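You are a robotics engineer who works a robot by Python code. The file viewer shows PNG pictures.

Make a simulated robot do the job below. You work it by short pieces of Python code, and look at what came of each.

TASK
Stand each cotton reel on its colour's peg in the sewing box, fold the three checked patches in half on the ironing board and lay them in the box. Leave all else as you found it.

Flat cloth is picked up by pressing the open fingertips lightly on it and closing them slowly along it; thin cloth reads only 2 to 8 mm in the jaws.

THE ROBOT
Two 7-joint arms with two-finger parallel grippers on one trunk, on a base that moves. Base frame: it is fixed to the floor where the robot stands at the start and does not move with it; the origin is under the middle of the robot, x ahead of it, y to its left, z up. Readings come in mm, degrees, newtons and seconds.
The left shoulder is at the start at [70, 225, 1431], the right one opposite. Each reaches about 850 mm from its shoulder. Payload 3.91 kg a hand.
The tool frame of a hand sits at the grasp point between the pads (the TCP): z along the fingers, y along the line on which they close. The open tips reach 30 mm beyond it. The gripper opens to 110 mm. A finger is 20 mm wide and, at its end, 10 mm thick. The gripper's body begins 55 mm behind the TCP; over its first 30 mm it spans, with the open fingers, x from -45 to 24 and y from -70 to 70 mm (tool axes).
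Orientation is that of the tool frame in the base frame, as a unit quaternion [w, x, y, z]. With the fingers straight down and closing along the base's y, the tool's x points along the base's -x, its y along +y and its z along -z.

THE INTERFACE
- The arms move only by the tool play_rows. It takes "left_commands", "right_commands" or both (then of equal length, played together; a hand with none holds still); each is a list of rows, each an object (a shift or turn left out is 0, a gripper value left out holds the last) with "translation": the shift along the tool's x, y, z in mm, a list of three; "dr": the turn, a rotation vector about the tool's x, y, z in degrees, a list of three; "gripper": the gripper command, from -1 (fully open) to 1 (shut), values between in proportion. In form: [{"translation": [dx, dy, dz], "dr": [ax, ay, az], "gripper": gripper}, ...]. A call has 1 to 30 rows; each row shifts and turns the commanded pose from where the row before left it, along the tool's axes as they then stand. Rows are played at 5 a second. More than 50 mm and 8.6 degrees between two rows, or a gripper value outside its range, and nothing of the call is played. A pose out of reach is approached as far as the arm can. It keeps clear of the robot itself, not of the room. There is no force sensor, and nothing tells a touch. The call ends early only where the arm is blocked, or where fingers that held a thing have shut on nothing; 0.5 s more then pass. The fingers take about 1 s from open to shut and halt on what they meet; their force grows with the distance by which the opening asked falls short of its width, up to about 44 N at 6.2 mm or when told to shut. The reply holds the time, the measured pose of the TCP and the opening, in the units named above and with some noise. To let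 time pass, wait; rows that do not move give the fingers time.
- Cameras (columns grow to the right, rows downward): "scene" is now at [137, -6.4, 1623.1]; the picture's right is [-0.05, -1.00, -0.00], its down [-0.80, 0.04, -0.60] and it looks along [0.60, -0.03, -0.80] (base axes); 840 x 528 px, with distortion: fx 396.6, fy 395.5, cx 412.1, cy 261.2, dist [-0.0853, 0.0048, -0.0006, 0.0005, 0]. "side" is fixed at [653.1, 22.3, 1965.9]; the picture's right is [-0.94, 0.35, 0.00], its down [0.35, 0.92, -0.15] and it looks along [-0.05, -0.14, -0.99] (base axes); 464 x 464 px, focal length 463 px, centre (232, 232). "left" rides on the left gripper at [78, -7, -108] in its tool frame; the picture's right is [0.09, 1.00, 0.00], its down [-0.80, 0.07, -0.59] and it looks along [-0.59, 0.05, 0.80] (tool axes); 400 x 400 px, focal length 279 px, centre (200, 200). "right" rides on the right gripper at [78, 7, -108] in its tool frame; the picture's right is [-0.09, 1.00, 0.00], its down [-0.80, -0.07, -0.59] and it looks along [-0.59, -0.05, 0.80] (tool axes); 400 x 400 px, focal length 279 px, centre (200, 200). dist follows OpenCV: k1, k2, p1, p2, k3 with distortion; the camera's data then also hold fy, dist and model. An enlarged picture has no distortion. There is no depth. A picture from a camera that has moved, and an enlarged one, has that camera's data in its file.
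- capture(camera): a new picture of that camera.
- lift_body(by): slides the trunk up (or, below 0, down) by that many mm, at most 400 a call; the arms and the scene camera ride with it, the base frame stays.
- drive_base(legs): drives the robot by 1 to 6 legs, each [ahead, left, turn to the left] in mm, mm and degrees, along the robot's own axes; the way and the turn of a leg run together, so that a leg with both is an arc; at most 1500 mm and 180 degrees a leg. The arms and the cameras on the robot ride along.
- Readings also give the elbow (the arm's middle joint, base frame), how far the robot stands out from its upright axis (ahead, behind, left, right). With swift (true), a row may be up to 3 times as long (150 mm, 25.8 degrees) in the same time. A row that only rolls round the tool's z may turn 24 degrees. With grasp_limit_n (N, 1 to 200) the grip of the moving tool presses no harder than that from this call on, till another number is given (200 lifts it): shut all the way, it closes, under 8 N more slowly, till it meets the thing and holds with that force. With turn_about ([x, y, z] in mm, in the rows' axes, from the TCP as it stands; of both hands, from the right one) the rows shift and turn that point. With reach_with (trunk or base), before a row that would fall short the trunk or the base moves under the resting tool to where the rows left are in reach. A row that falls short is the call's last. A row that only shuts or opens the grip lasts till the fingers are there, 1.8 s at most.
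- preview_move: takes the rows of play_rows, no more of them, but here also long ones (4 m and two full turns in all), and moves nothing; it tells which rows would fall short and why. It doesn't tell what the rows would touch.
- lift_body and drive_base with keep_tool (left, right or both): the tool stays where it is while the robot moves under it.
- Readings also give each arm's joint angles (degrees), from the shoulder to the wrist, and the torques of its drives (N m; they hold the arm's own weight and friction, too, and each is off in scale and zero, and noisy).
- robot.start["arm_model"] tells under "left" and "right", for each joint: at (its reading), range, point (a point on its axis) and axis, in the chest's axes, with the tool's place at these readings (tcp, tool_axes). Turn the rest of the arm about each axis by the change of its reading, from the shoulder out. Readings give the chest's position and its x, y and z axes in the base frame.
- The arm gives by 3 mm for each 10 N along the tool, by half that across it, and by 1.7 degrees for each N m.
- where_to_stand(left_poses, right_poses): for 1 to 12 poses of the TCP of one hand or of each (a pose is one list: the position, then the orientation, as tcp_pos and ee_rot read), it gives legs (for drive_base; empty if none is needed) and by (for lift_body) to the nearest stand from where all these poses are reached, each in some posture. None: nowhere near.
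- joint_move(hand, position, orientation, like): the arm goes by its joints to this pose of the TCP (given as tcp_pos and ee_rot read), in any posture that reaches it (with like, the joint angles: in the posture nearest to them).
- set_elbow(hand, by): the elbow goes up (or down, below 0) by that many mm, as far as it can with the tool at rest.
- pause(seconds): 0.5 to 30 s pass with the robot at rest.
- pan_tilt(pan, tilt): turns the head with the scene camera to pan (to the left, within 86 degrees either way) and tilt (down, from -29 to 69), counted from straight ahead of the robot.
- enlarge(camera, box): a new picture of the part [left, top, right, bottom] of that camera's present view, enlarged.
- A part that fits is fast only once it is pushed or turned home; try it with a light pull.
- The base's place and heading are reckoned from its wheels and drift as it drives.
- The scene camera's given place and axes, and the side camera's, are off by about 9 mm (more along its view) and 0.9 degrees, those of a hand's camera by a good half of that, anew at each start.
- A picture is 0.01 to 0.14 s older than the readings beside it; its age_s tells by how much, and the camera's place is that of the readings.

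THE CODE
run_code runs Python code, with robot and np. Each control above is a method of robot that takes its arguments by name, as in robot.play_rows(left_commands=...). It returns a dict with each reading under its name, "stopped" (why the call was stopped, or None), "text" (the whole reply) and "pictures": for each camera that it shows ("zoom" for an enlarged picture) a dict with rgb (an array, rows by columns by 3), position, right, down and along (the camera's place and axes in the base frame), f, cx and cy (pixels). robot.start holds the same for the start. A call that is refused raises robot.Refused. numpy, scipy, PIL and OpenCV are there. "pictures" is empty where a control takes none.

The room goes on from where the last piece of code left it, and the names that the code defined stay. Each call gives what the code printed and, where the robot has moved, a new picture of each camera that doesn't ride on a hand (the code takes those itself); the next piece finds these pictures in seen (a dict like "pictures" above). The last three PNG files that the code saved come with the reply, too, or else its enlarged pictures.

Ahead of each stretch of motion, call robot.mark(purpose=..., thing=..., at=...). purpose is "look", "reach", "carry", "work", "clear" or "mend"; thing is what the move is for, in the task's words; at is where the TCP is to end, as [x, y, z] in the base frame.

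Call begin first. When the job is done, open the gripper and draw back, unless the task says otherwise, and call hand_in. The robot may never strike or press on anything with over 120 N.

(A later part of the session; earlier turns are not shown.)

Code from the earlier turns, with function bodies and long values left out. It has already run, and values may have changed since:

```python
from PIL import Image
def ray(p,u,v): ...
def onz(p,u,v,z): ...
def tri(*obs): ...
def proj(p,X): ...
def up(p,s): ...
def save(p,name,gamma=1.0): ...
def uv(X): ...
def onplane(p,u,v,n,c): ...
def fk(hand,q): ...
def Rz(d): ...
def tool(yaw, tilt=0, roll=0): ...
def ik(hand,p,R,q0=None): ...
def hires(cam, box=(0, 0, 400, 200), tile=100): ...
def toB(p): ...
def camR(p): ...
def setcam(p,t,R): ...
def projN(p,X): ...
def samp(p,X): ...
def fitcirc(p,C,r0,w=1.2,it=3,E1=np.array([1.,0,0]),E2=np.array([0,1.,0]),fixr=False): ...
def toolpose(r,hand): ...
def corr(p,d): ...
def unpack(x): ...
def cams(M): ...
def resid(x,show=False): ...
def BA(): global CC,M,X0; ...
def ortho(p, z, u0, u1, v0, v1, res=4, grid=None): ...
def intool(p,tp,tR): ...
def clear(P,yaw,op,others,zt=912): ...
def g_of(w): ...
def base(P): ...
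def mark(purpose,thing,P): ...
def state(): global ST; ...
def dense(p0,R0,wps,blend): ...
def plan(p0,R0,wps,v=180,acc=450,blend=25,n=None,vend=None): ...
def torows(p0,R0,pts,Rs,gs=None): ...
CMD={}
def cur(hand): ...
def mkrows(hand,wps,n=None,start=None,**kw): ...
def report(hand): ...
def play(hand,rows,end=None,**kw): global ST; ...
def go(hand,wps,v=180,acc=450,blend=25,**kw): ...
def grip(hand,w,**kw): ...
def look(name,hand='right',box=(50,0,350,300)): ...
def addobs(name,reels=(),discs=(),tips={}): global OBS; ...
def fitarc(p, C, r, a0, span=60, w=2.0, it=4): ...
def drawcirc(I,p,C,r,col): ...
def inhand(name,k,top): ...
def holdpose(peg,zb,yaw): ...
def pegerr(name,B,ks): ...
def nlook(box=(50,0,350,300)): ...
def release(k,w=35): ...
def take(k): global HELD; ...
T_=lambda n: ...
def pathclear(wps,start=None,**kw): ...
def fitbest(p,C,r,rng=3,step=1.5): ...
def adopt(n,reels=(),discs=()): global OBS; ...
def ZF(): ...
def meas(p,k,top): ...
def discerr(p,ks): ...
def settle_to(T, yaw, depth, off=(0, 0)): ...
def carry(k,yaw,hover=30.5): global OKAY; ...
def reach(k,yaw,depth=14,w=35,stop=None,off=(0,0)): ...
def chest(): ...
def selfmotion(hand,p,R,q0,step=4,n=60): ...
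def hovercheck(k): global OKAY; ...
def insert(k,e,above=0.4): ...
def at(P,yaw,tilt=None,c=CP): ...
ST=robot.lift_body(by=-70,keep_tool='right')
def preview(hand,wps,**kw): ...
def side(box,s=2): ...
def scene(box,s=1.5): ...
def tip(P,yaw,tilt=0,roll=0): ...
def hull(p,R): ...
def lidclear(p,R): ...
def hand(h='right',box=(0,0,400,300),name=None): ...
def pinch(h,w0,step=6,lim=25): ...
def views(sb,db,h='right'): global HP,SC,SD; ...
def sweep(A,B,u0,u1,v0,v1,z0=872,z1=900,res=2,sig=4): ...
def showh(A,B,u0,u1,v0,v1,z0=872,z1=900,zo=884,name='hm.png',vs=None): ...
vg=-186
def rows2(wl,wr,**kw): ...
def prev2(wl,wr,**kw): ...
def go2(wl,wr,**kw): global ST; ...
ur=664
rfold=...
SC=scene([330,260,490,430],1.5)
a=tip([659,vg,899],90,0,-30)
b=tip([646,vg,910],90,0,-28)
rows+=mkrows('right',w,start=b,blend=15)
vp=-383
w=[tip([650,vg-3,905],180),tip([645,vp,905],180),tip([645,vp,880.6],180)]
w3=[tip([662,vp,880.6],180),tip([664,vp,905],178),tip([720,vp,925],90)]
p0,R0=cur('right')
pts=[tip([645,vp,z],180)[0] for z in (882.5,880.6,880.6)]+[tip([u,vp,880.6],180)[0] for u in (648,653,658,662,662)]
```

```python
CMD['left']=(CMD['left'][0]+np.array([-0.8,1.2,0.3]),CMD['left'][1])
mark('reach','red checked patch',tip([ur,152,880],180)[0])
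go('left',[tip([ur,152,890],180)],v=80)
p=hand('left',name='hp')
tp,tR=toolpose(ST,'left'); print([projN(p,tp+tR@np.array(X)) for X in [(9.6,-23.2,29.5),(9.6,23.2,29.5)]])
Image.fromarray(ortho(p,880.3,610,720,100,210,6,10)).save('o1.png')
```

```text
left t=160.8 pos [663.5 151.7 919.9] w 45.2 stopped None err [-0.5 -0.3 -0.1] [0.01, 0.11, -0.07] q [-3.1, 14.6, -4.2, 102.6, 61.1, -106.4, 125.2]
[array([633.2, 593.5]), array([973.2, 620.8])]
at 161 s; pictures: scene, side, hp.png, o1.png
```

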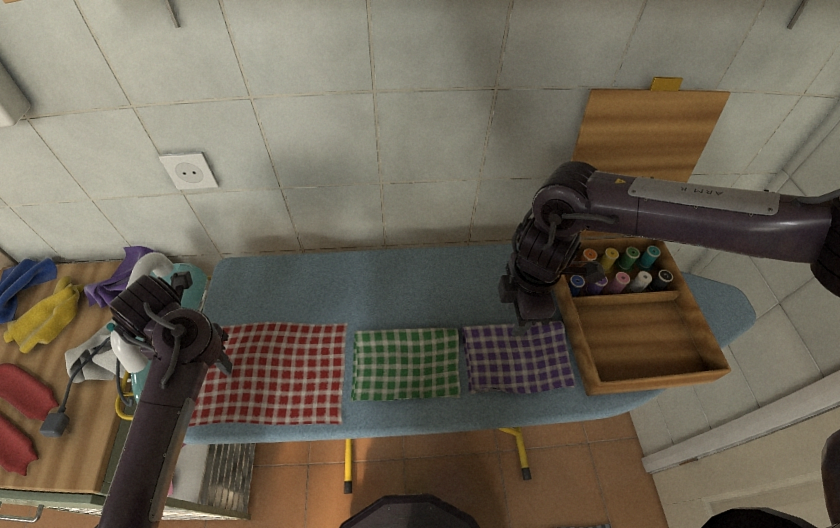

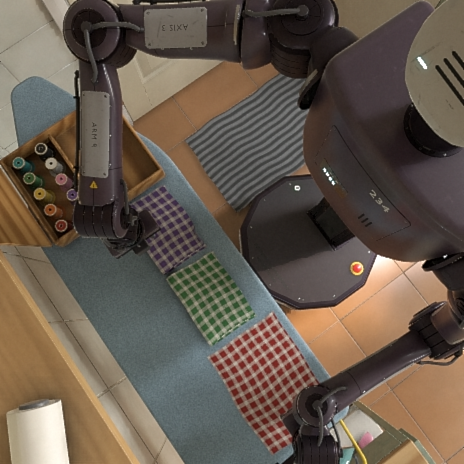

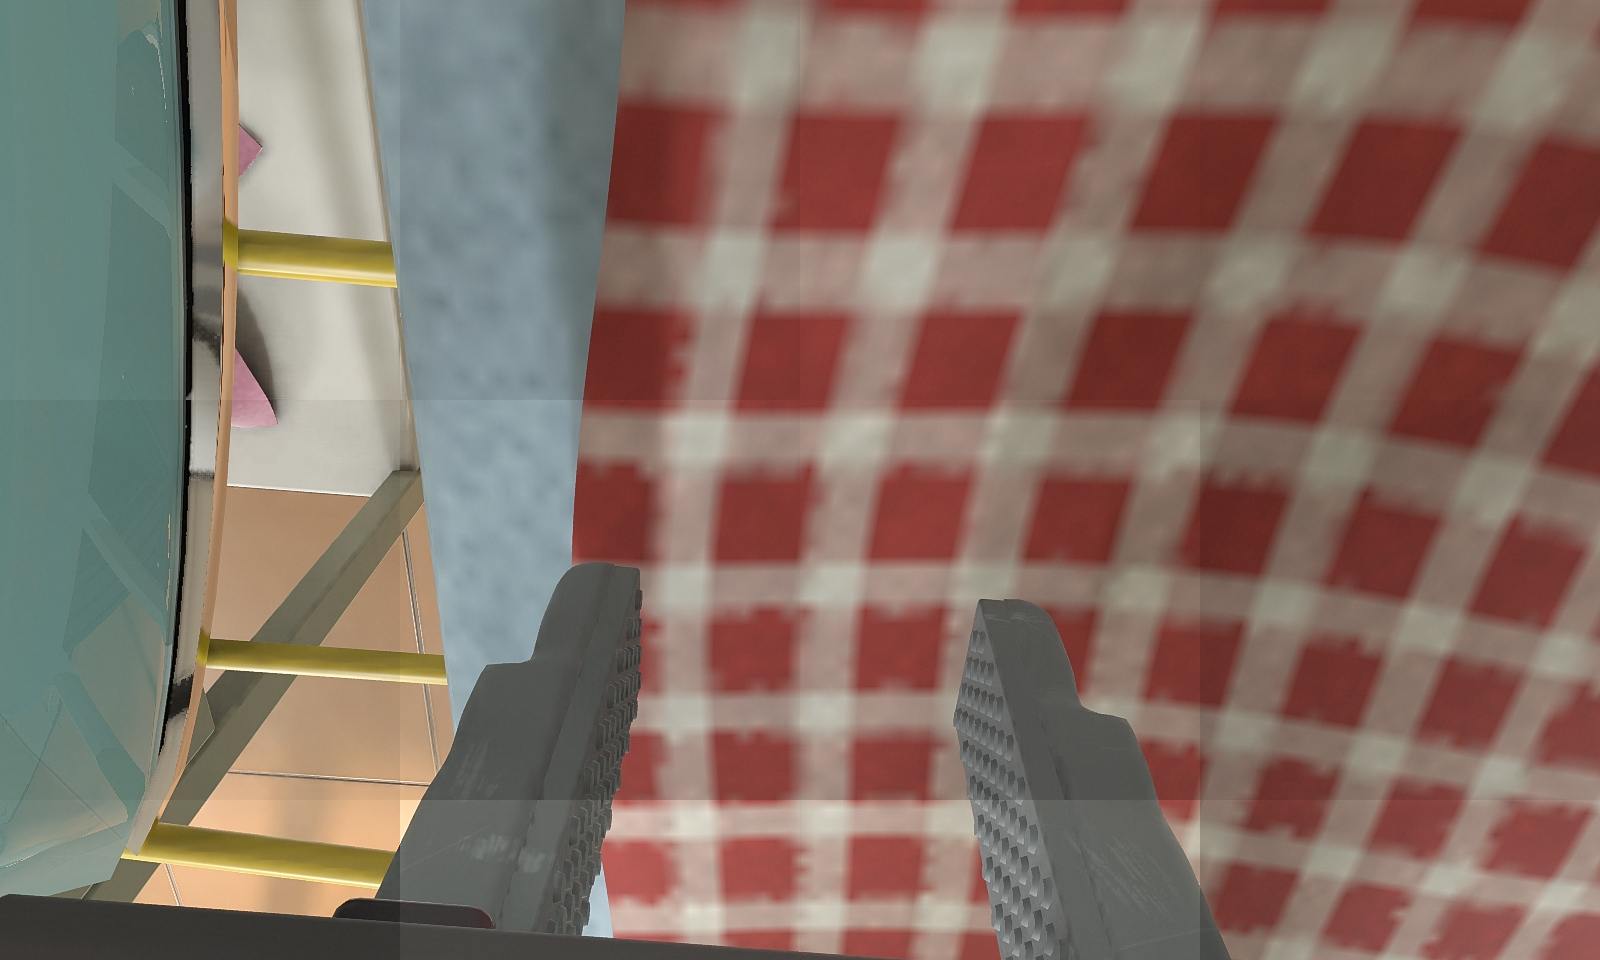

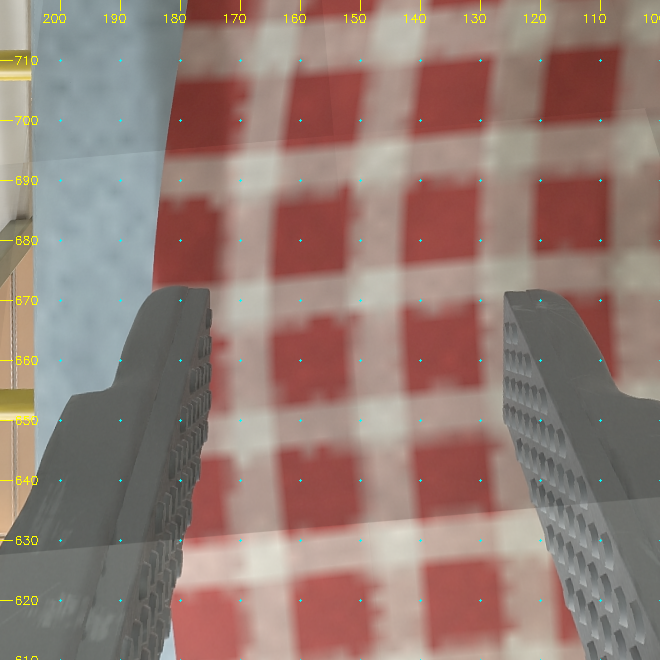

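```python
go('left',[tip([ur,153.5,877.8],180)],v=35)
pinch('left',45)
assert 1.2<ST['left_width']<8
rfold=[tip([ur,149,905],180,0,0),tip([ur,121,942],180,0,-2),tip([ur,69,952],180,0,-5),tip([ur,22,933],180,0,-9),tip([ur,-8,897],180,0,-13)]
if not preview('left',rfold):
    rfold=[tip([ur,149,905],180,0,0),tip([ur,121,940],180,0,-2),tip([ur,69,948],180,0,-4),tip([ur,22,930],180,0,-6),tip([ur,-8,897],180,0,-8)]
    assert preview('left',rfold)
mark('work','red checked patch',rfold[-1][0])
go('left',rfold,v=100,blend=25)
views([190,290,370,450],[190,295,340,445],'left')
```

```text
left t=161.6 pos [663.4 153.  910.6] w 44.8 stopped None err [-0.6 -0.5  2.8] [0.21, -0.14, 0.06] q [-2.9, 12.7, -3.1, 100.8, 61.2, -104.1, 123.4]
left t=165.7 pos [664.3 152.9 910.8] w 9.9 stopped stopped in row 6 (left hand): the held thing left the tool; the commanded pose is now the measured one err [ 0.3 -0.6  3. ] [0.0, 0.0, -0.07] q [-2.9, 12.7, -3.0, 100.9, 61.2, -104.4, 123.4]
time_s: 165.7
left_tcp_pos: [602.1, 319.6, 910.8]
left_ee_rot: [0.0, 0.992, 0.13, 0.0]
left_width: 9.9
left_joint angles: [-2.9, 12.7, -3.0, 100.9, 61.2, -104.4, 123.4]
left_joint torques: [7.26, 3.77, 2.06, 6.59, 0.12, 0.32, 0.08]
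left_elbow: [295.0, 198.0, 1068.0]
right_tcp_pos: [796.9, -181.8, 947.9]
right_ee_rot: [0.002, 0.794, -0.608, 0.001]
right_width: 41.8
right_joint angles: [82.2, 42.9, -107.5, 95.3, -67.9, -7.9, 51.5]
right_joint torques: [15.07, 1.18, 7.21, 1.29, 0.02, -0.09, 0.01]
right_elbow: [693.0, -426.0, 1324.0]
left joints allow a turn about the tool's z of: [140.0, -60.0]
trunk travel left (down, up): [-856.0, 84.0]
robot x, y, heading: [297.3, -100.5, 15.1]
stands out: [530.0, 260.0, 380.0, 490.0]
chest position: [301.1, -100.3, 1361.0]
chest axes: [[0.9665, 0.2567, -0.0034], [-0.2567, 0.9665, 0.0003], [0.0033, 0.0006, 1.0]]
head pan, tilt: [-3.0, 53.1]
stopped in row 6 (left hand): the held thing left the tool; the commanded pose is now the measured one
Traceback (most recent call last):
  File "code66", line 3, in <module>
    pinch('left',45)
    ~~~~~^^^^^^^^^^^
  File "code43", line 7, in pinch
    play(h,[{'gripper':g_of(w)} for w in ws],grasp_limit_n=lim)
    ~~~~^^^^^^^^^^^^^^^^^^^^^^^^^^^^^^^^^^^^^^^^^^^^^^^^^^^^^^^
  File "code14", line 58, in play
    print(ST['text']); CMD.pop(hand,None); raise RuntimeError('stopped')
                                           ^^^^^^^^^^^^^^^^^^^^^^^^^^^^^
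RuntimeError: stopped
at 166 s; pictures: scene, side
```

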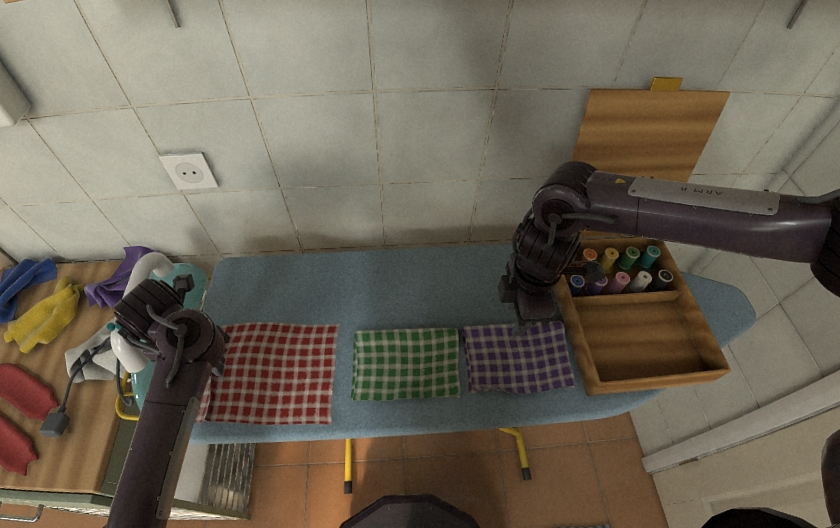

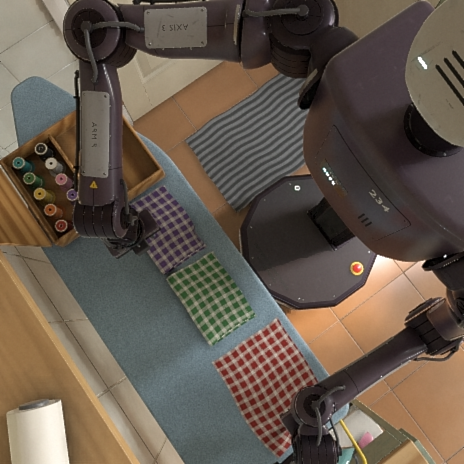

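```python
p=hand('left',name='hp')
```

```text
at 166 s; pictures: hp.png
```

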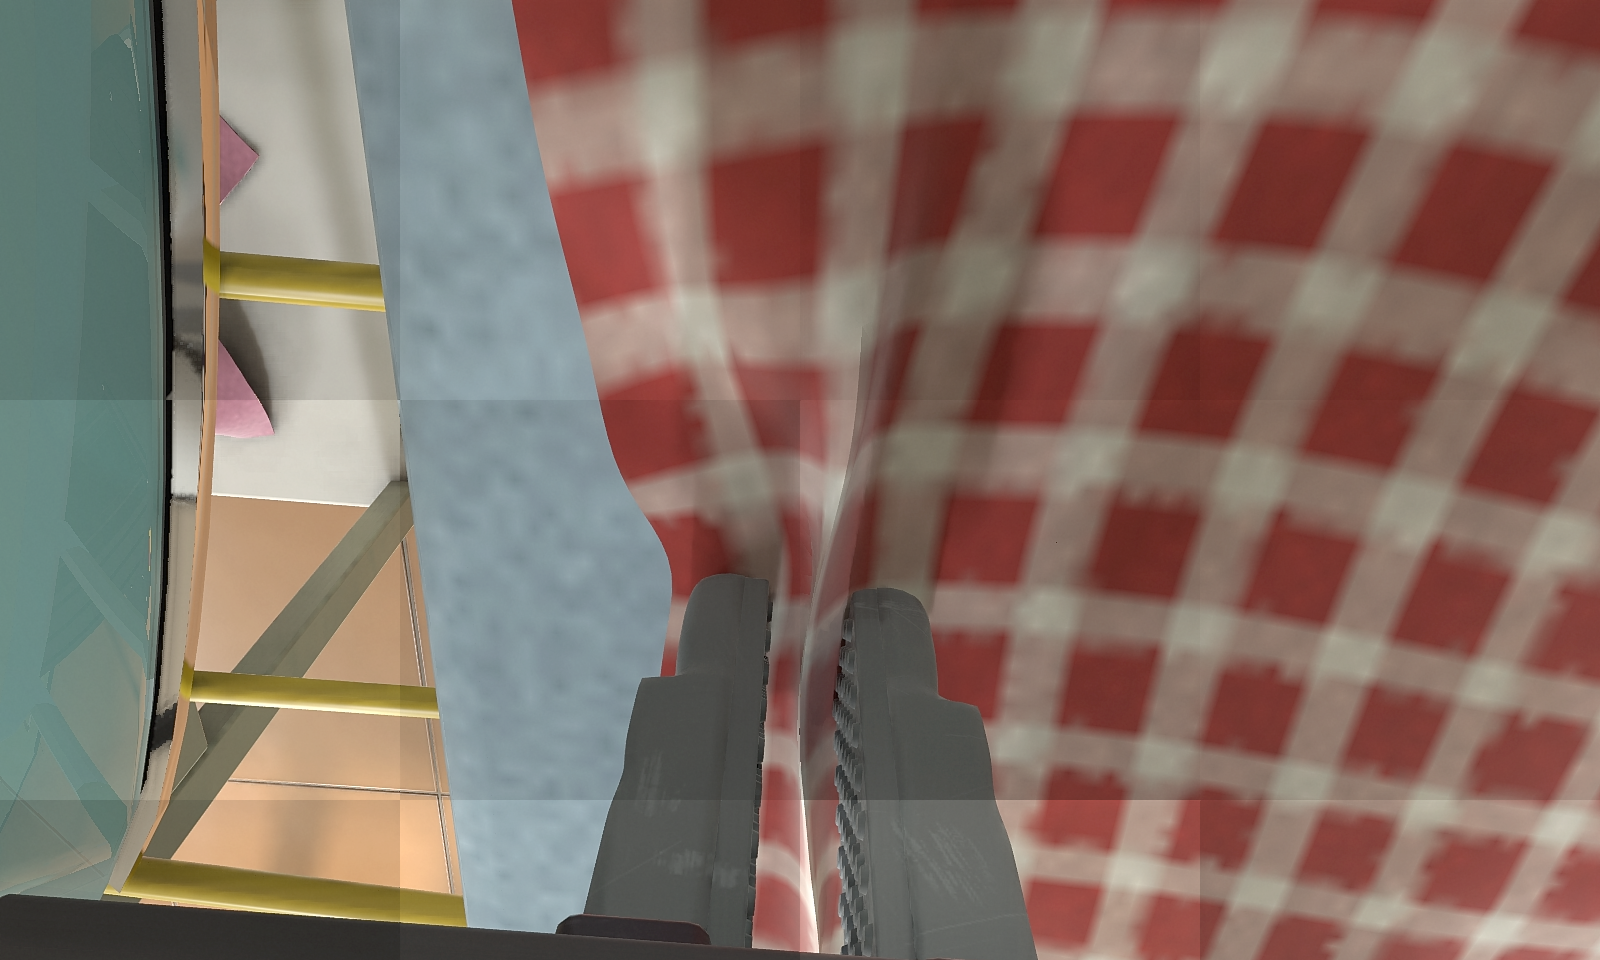

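```python
grip('left',0,grasp_limit_n=25)
assert 1.2<ST['left_width']<8
rfold=[tip([ur,149,905],180,0,0),tip([ur,121,942],180,0,-2),tip([ur,69,952],180,0,-5),tip([ur,22,933],180,0,-9),tip([ur,-8,897],180,0,-13)]
if not preview('left',rfold):
    rfold=[tip([ur,149,905],180,0,0),tip([ur,121,940],180,0,-2),tip([ur,69,948],180,0,-4),tip([ur,22,930],180,0,-6),tip([ur,-8,897],180,0,-8)]
    assert preview('left',rfold)
mark('work','red checked patch',rfold[-1][0])
go('left',rfold,v=100,blend=25)
views([190,290,370,450],[190,295,340,445],'left')
```

```text
left t=166.6 pos [664.5 152.8 910.8] w 1.9 stopped None q [-3.0, 12.5, -2.9, 101.0, 61.3, -104.1, 123.2]
  preview: every row is in reach
left t=170.2 pos [663.9 -13.8 925. ] w 1.9 stopped None err [-0.1  1.  -1.2] [0.14, 0.39, -0.26] q [14.2, 25.1, -52.3, 102.8, 56.8, -111.7, 172.6]
at 170 s; pictures: scene, side, hp.png, sc.png, sd.png
```

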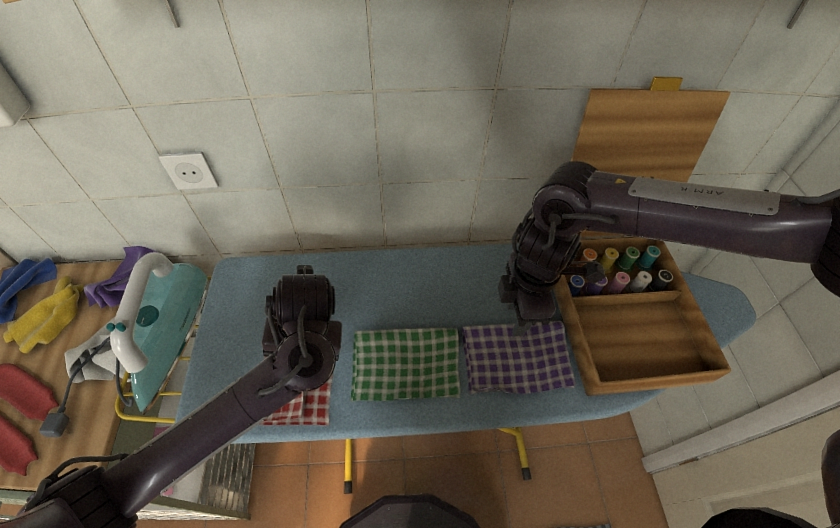

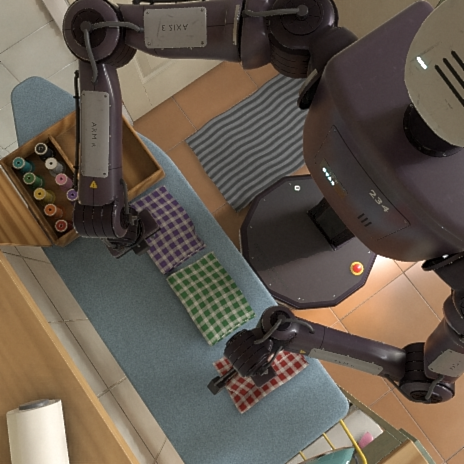

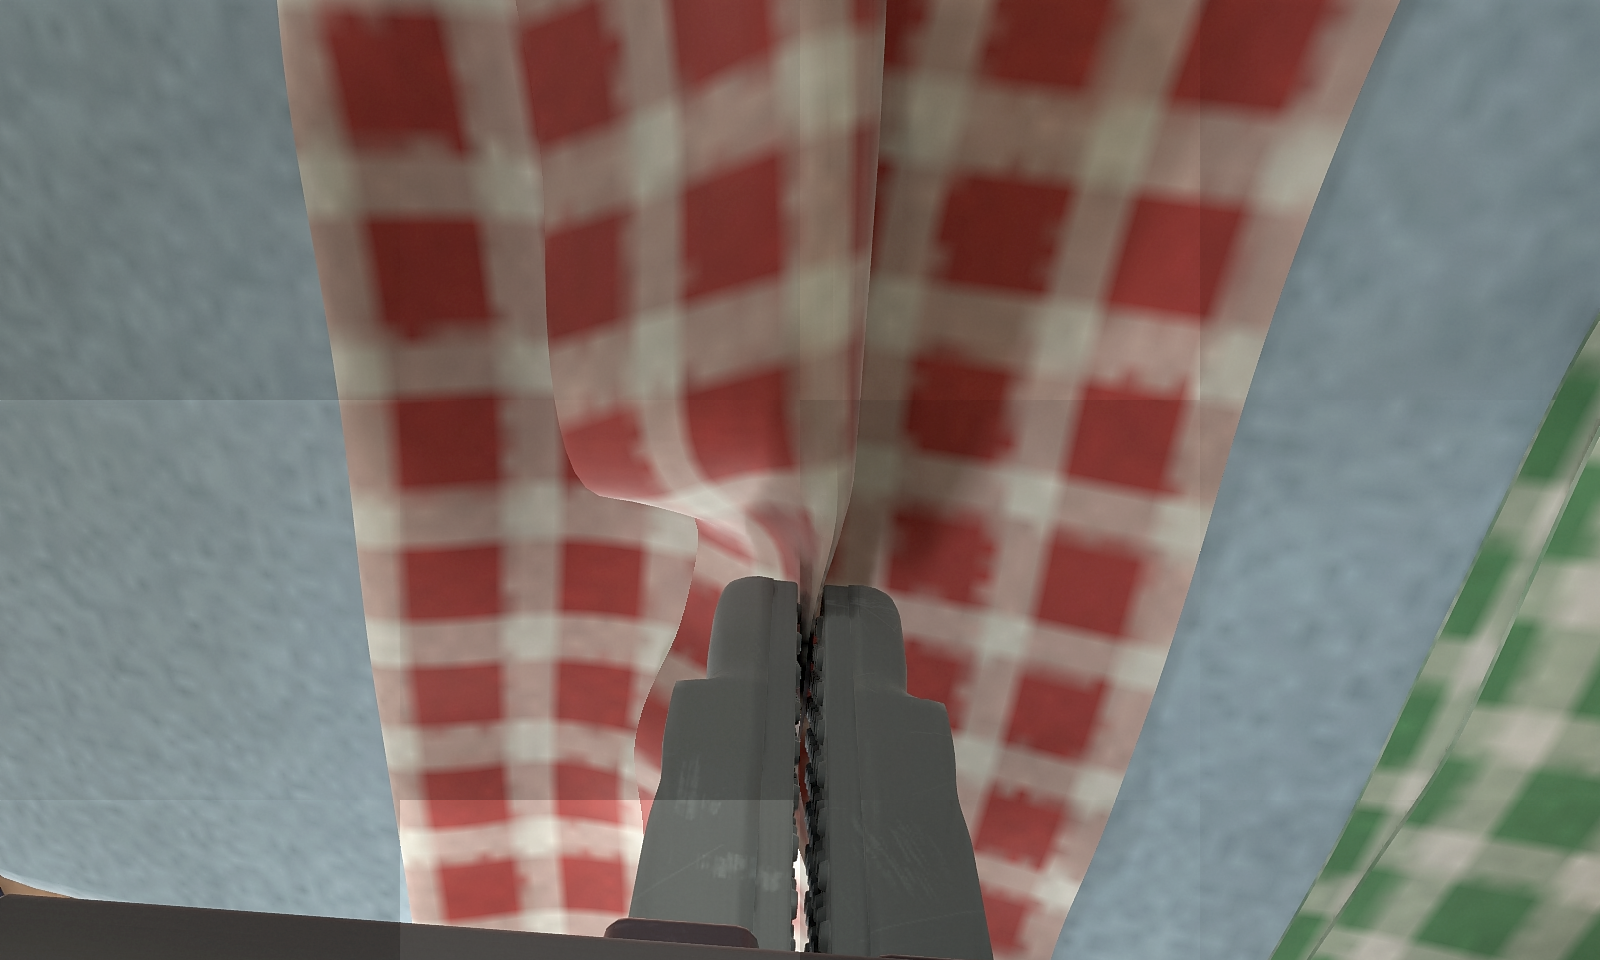

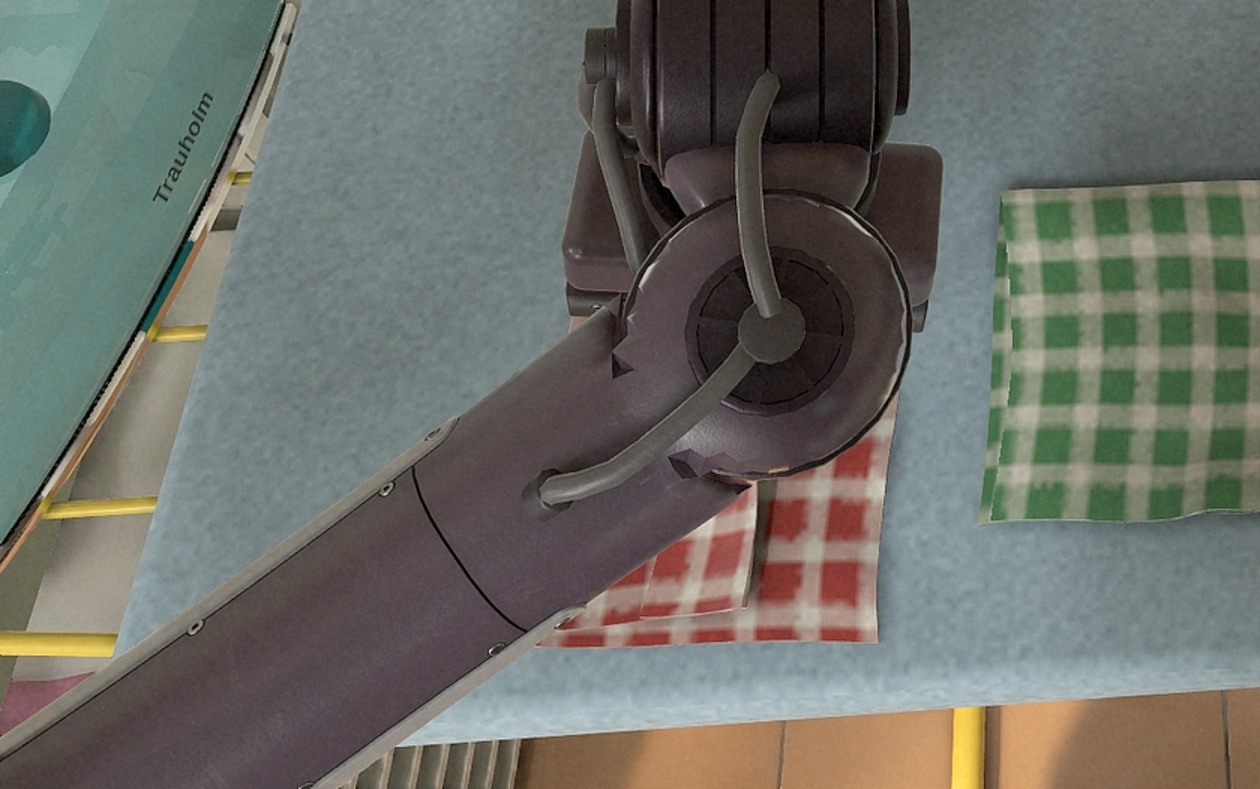

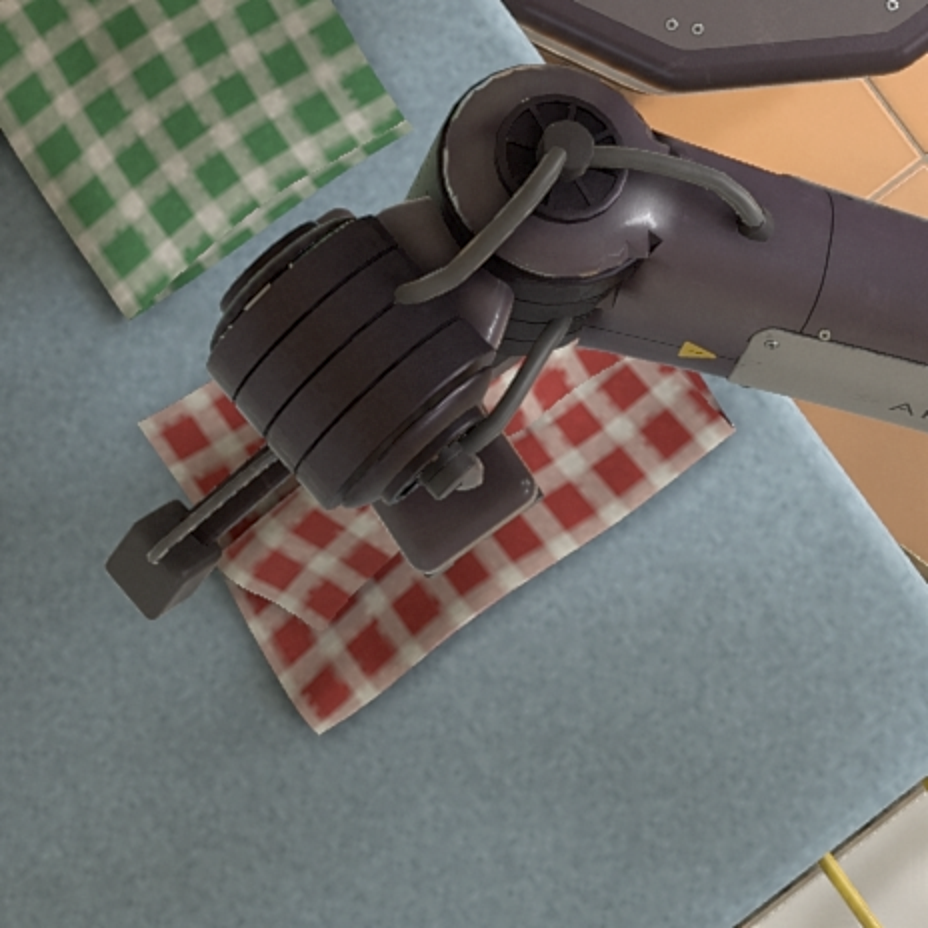

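```python
print('right edge',onz(SC,878,642,880),onz(SD,138,423,880),'crease',onz(SD,320,735,886),onz(SD,735,428,886))
p0,R0=cur('left')
a=tip([ur,-12,899],180,0,-11); b=tip([ur,-24,911],178,0,-7); a2=tip([ur,-14,901],180,0,-10); a3=tip([ur,-18,904],180,0,-9)
rows=torows(p0,R0,[a[0],a2[0],a3[0],b[0]],[a[1],a2[1],a3[1],b[1]],[None,g_of(40),None,None])
w=[tip([ur,-24,927],168,0,-4),(*tip([ur,14,930],115,0,-1),95),tip([ur,42,908],90)]
rows+=mkrows('left',w,start=b,blend=15)
t=robot.preview_move(left_commands=rows)['text']; print(t); assert t.startswith('every')
mark('reach','red checked patch',tip([ur,42,883],90)[0])
play('left',rows,w[-1])
views([190,290,370,450],[190,295,340,445],'left')
Image.fromarray(ortho(HP,882,550,780,-100,100,4,20)).save('o1.png')
```

```text
right edge [566.6 -57.4 880. ] [750.6 -61.2 880. ] crease [758.6  66.3 886. ] [571.4  66.3 886. ]
every row is in reach
left t=174.1 pos [663.1  42.8 937.1] w 95.0 stopped None err [-0.9  0.8 -0.9] [0.02, 0.16, -0.3] q [-5.7, 10.6, -14.0, 111.1, 35.3, -105.5, 70.8]
at 174 s; pictures: scene, side, sc.png, sd.png, o1.png
```

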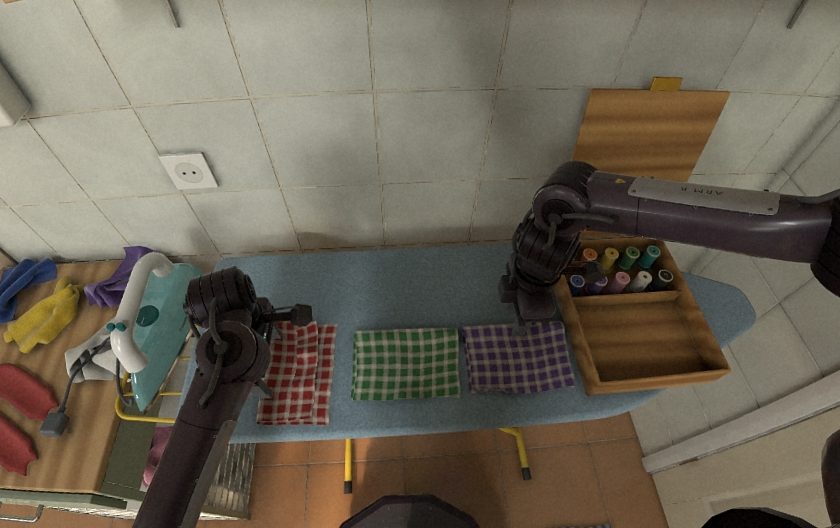

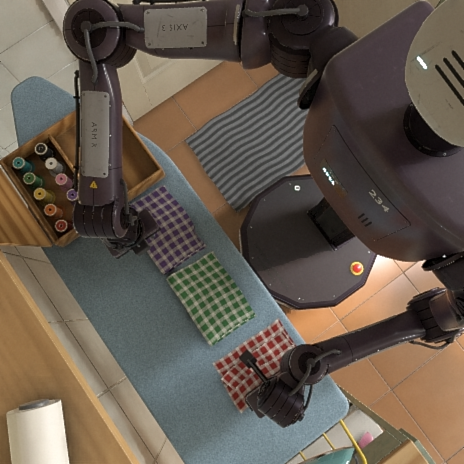

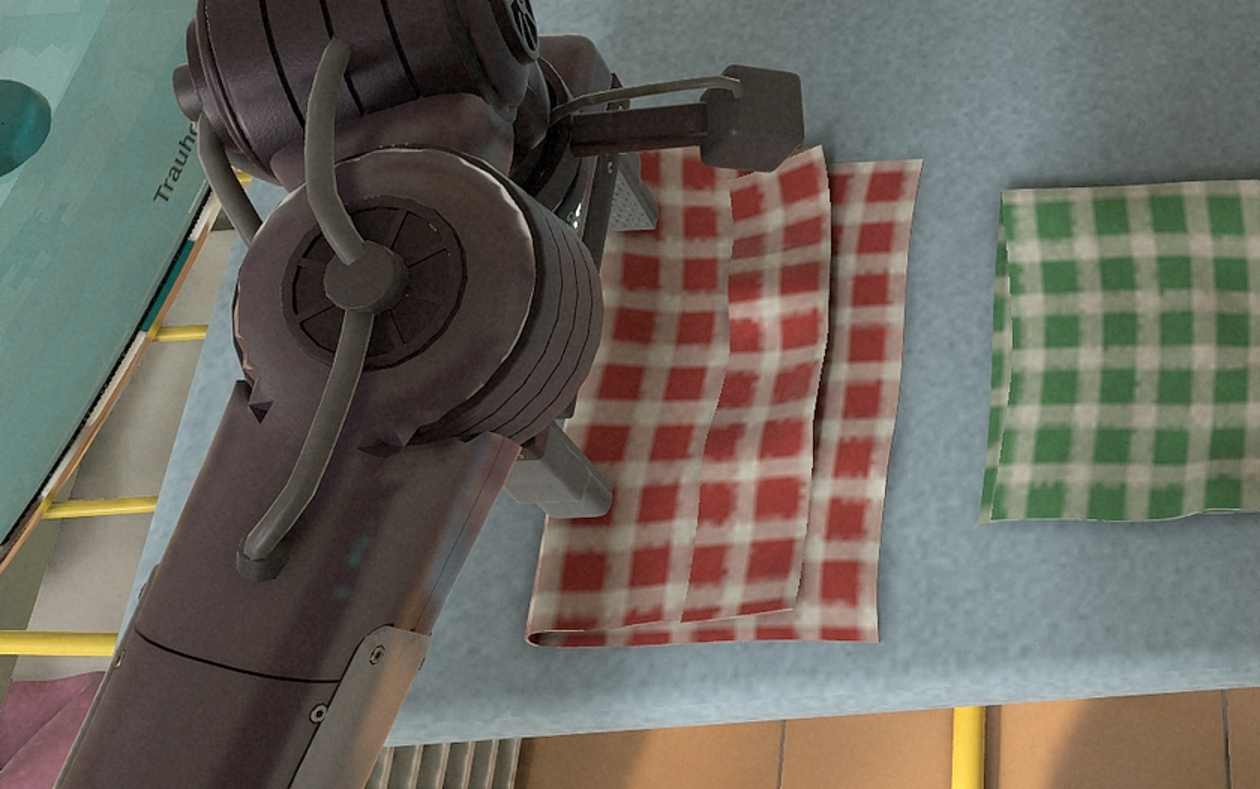

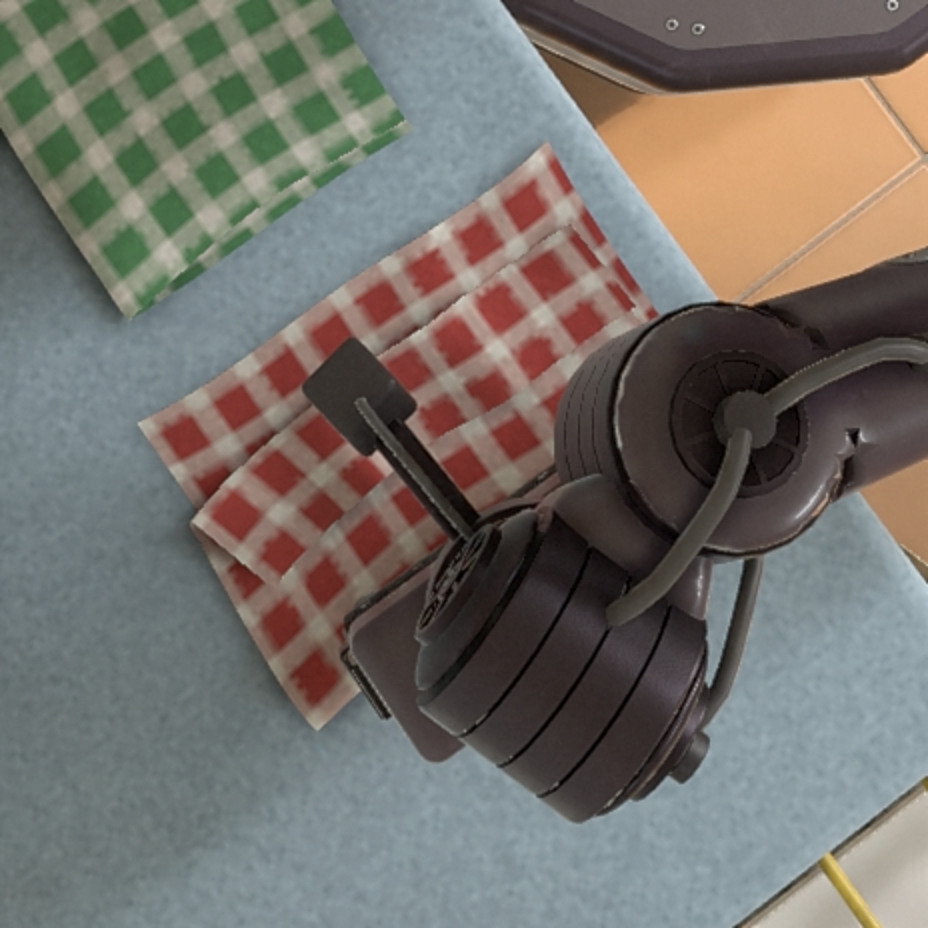

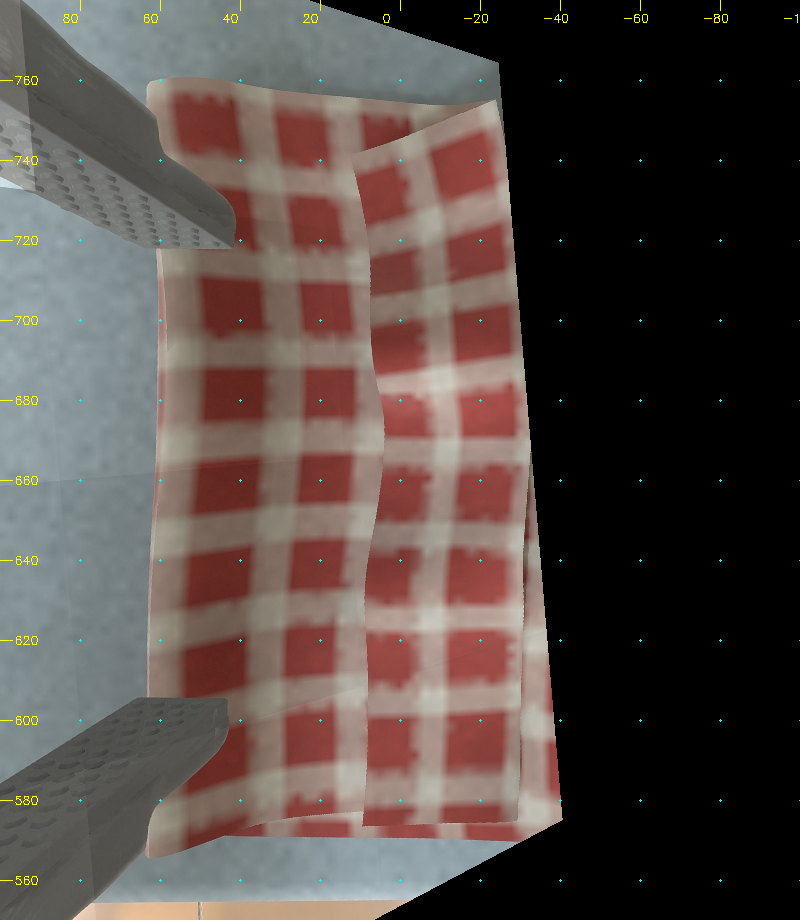

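```python
showh(SD,SC,560,770,-80,80,vs=[40,30,20,12,2,-8,-18,-26,-45])
save(HP,'hp.png',0.8)
```

```text
570   578   586   594   602   610   618   626   634   642   650   658   666   674   682   690   698   706   714   722   730   738   746   754   762
   40     -     -     -     -     -     -     -     -     -     -     -     -     -     -     -     -     -     -     -     - 876.0 884.5 882.0 879.5 879.5
   30     -     -     -     -     -     -     -     - 879.0 879.0 880.0 879.0     -     -     - 879.5 879.0 878.5 879.0 878.5 879.0 880.0 879.0     - 881.5
   20     -     -     -     -     -     - 878.5 879.0 879.0 879.0 879.5 879.0     -     -     - 879.5 879.0 879.0 879.0 879.0 879.5 879.5 878.0     -     -
   12 879.0 881.5 881.0 879.0 880.0 879.0 879.0 881.5 880.5 880.0 879.5 878.0     -     -     -     - 882.0 884.0 882.0 880.5 880.0 881.0 880.5     -     -
    2 879.0 882.0 882.0 881.0 881.0 880.0 882.0 883.0 883.0 882.0 881.5 881.0 885.5     -     - 890.5 891.5 888.5 884.0 882.0 880.5 881.0 880.5     -     -
   -8 879.0 882.5 882.0 879.5 880.5 879.5 879.5 882.5 882.5 882.0 881.5 879.0     -     -     -     - 890.0 887.5 884.5 882.0 881.5 882.0 884.0     -     -
  -18 879.0 883.5 883.0 881.0 880.5 880.5 882.0 883.0 884.0 884.0 883.5 883.5     -     -     -     - 886.5 887.0 885.0 882.5 882.0 882.5 887.0 887.5     -
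  -26 879.0 883.0 882.0 879.0 879.5 879.5 880.5 882.0 882.0 883.5 885.0 884.0     -     -     -     -     - 884.5 881.5 880.0 880.0 880.0 878.5 887.0     -
  -45 879.0 879.5 879.5 880.0 879.0 878.0 879.0 879.0 879.0 879.0 878.5 878.0 878.0 877.5 879.0 878.0 878.5 878.5 878.0 878.5 878.0 878.0 878.5 878.5 877.0
at 174 s; pictures: hm.png, hp.png
```

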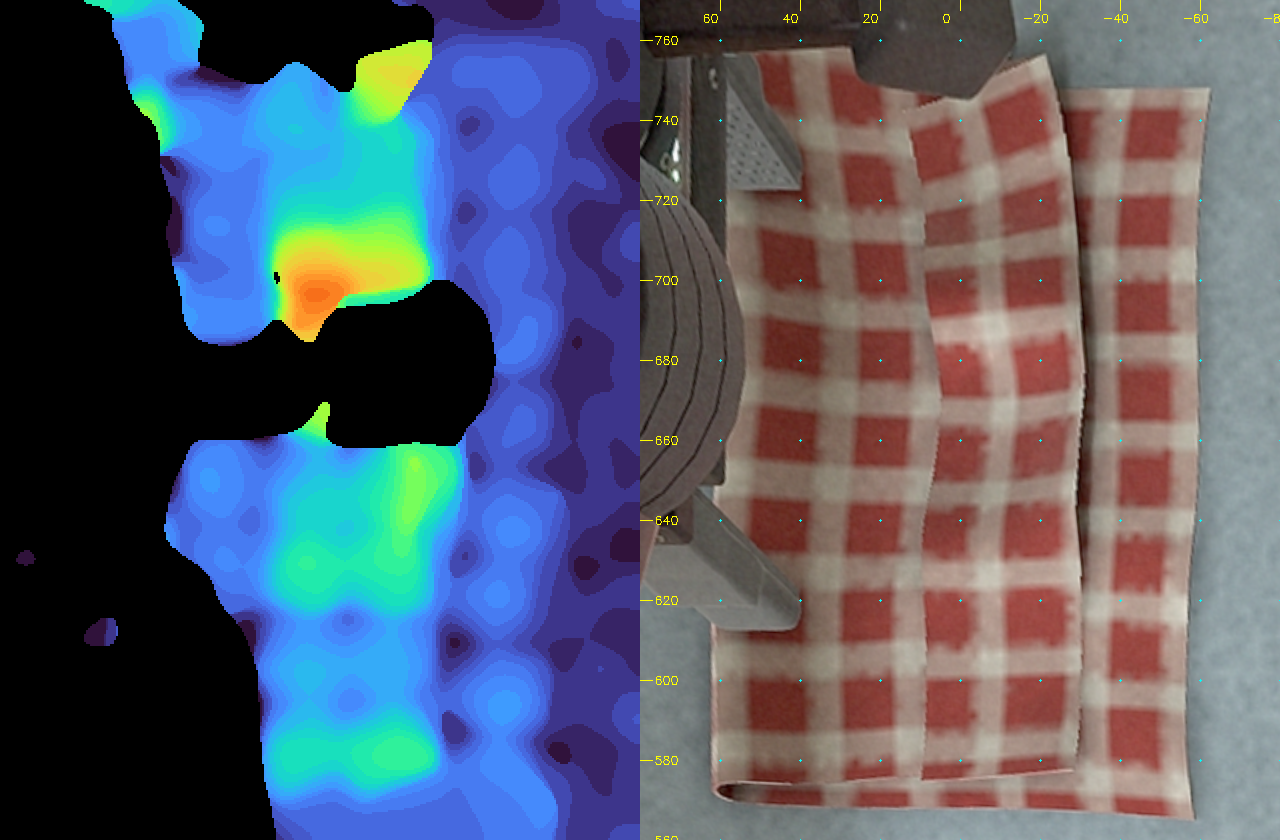

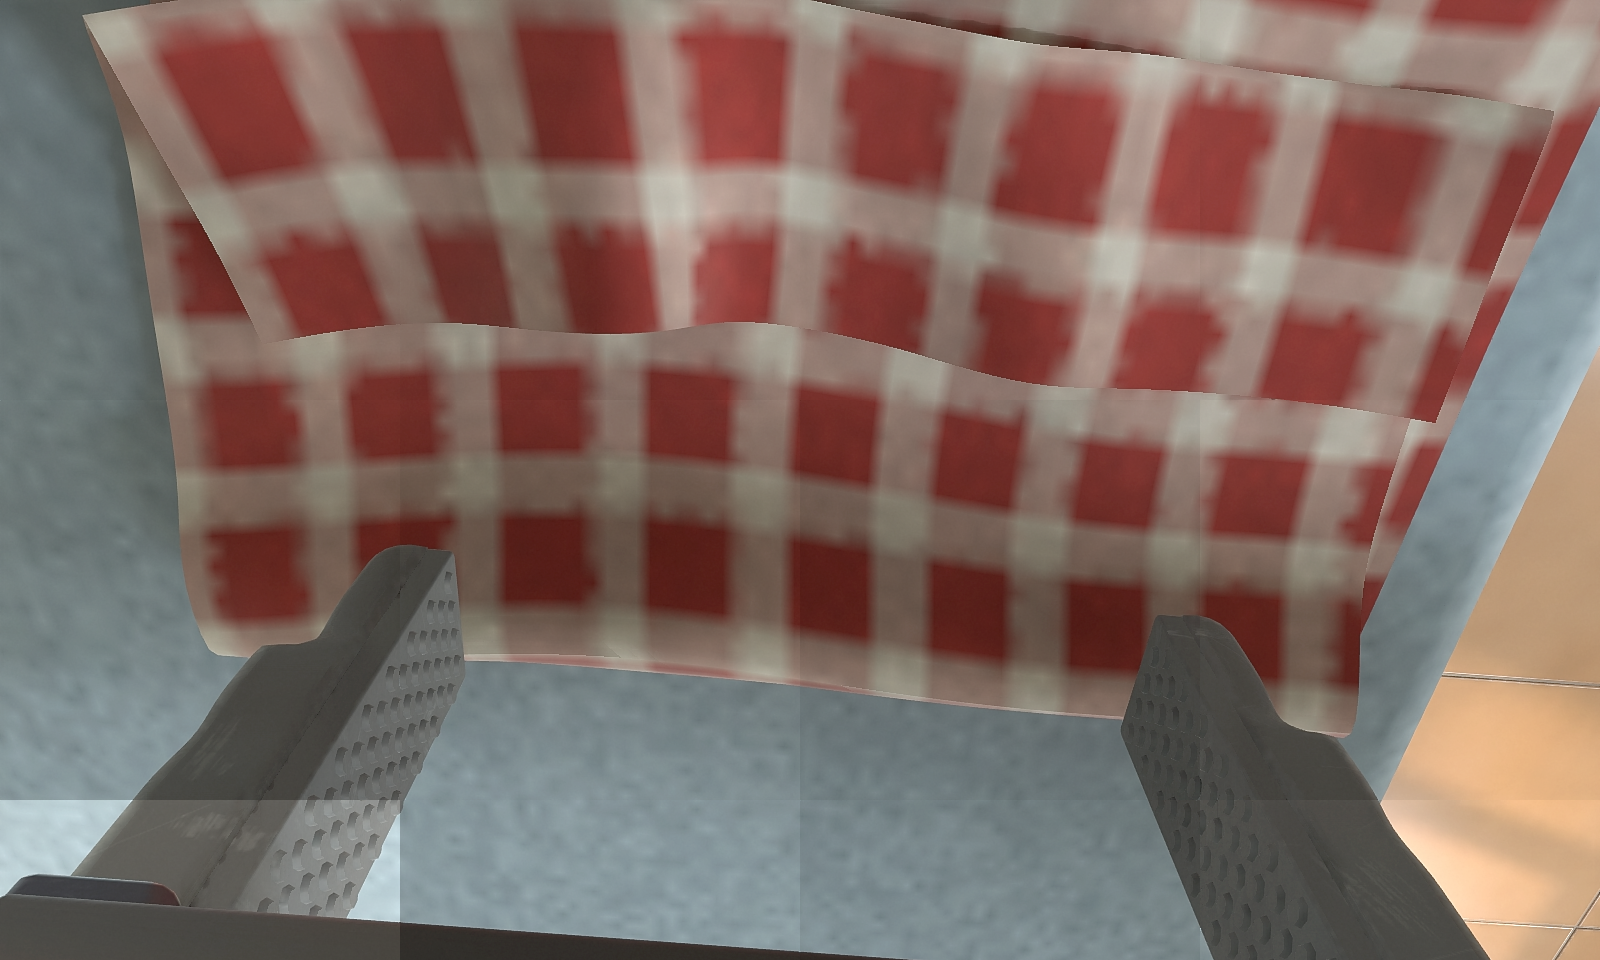

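```python
mark('work','red checked patch',tip([665,-45,886],90)[0])
go('left',[(*tip([665,25,895],90),76),tip([665,22,882.6],90)],v=70,blend=8)
tp,tR=toolpose(ST,'left'); dz=882.2-(tp[2]-30); zc=882.6+float(np.clip(dz,-1,1)); print(zc)
go('left',[tip([665,19,zc],90),tip([665,-28,zc+0.5],90)],v=45,blend=2)
views([190,290,370,450],[190,295,340,445],'left')
```

```text
left t=175.2 pos [664.7  22.4 912. ] w 80.2 stopped None err [-0.3  0.4 -0.6] [0.2, 0.3, -0.21] q [-5.5, 8.7, -16.8, 107.0, 35.8, -101.4, 72.4]
882.8000000000001
left t=176.9 pos [664.5 -28.  912.6] w 75.2 stopped None err [-0.5 -0.  -0.7] [0.2, 0.3, -0.21] q [-2.5, 9.1, -25.8, 105.5, 36.7, -101.7, 80.1]
at 177 s; pictures: scene, side, hp.png, sc.png, sd.png
```

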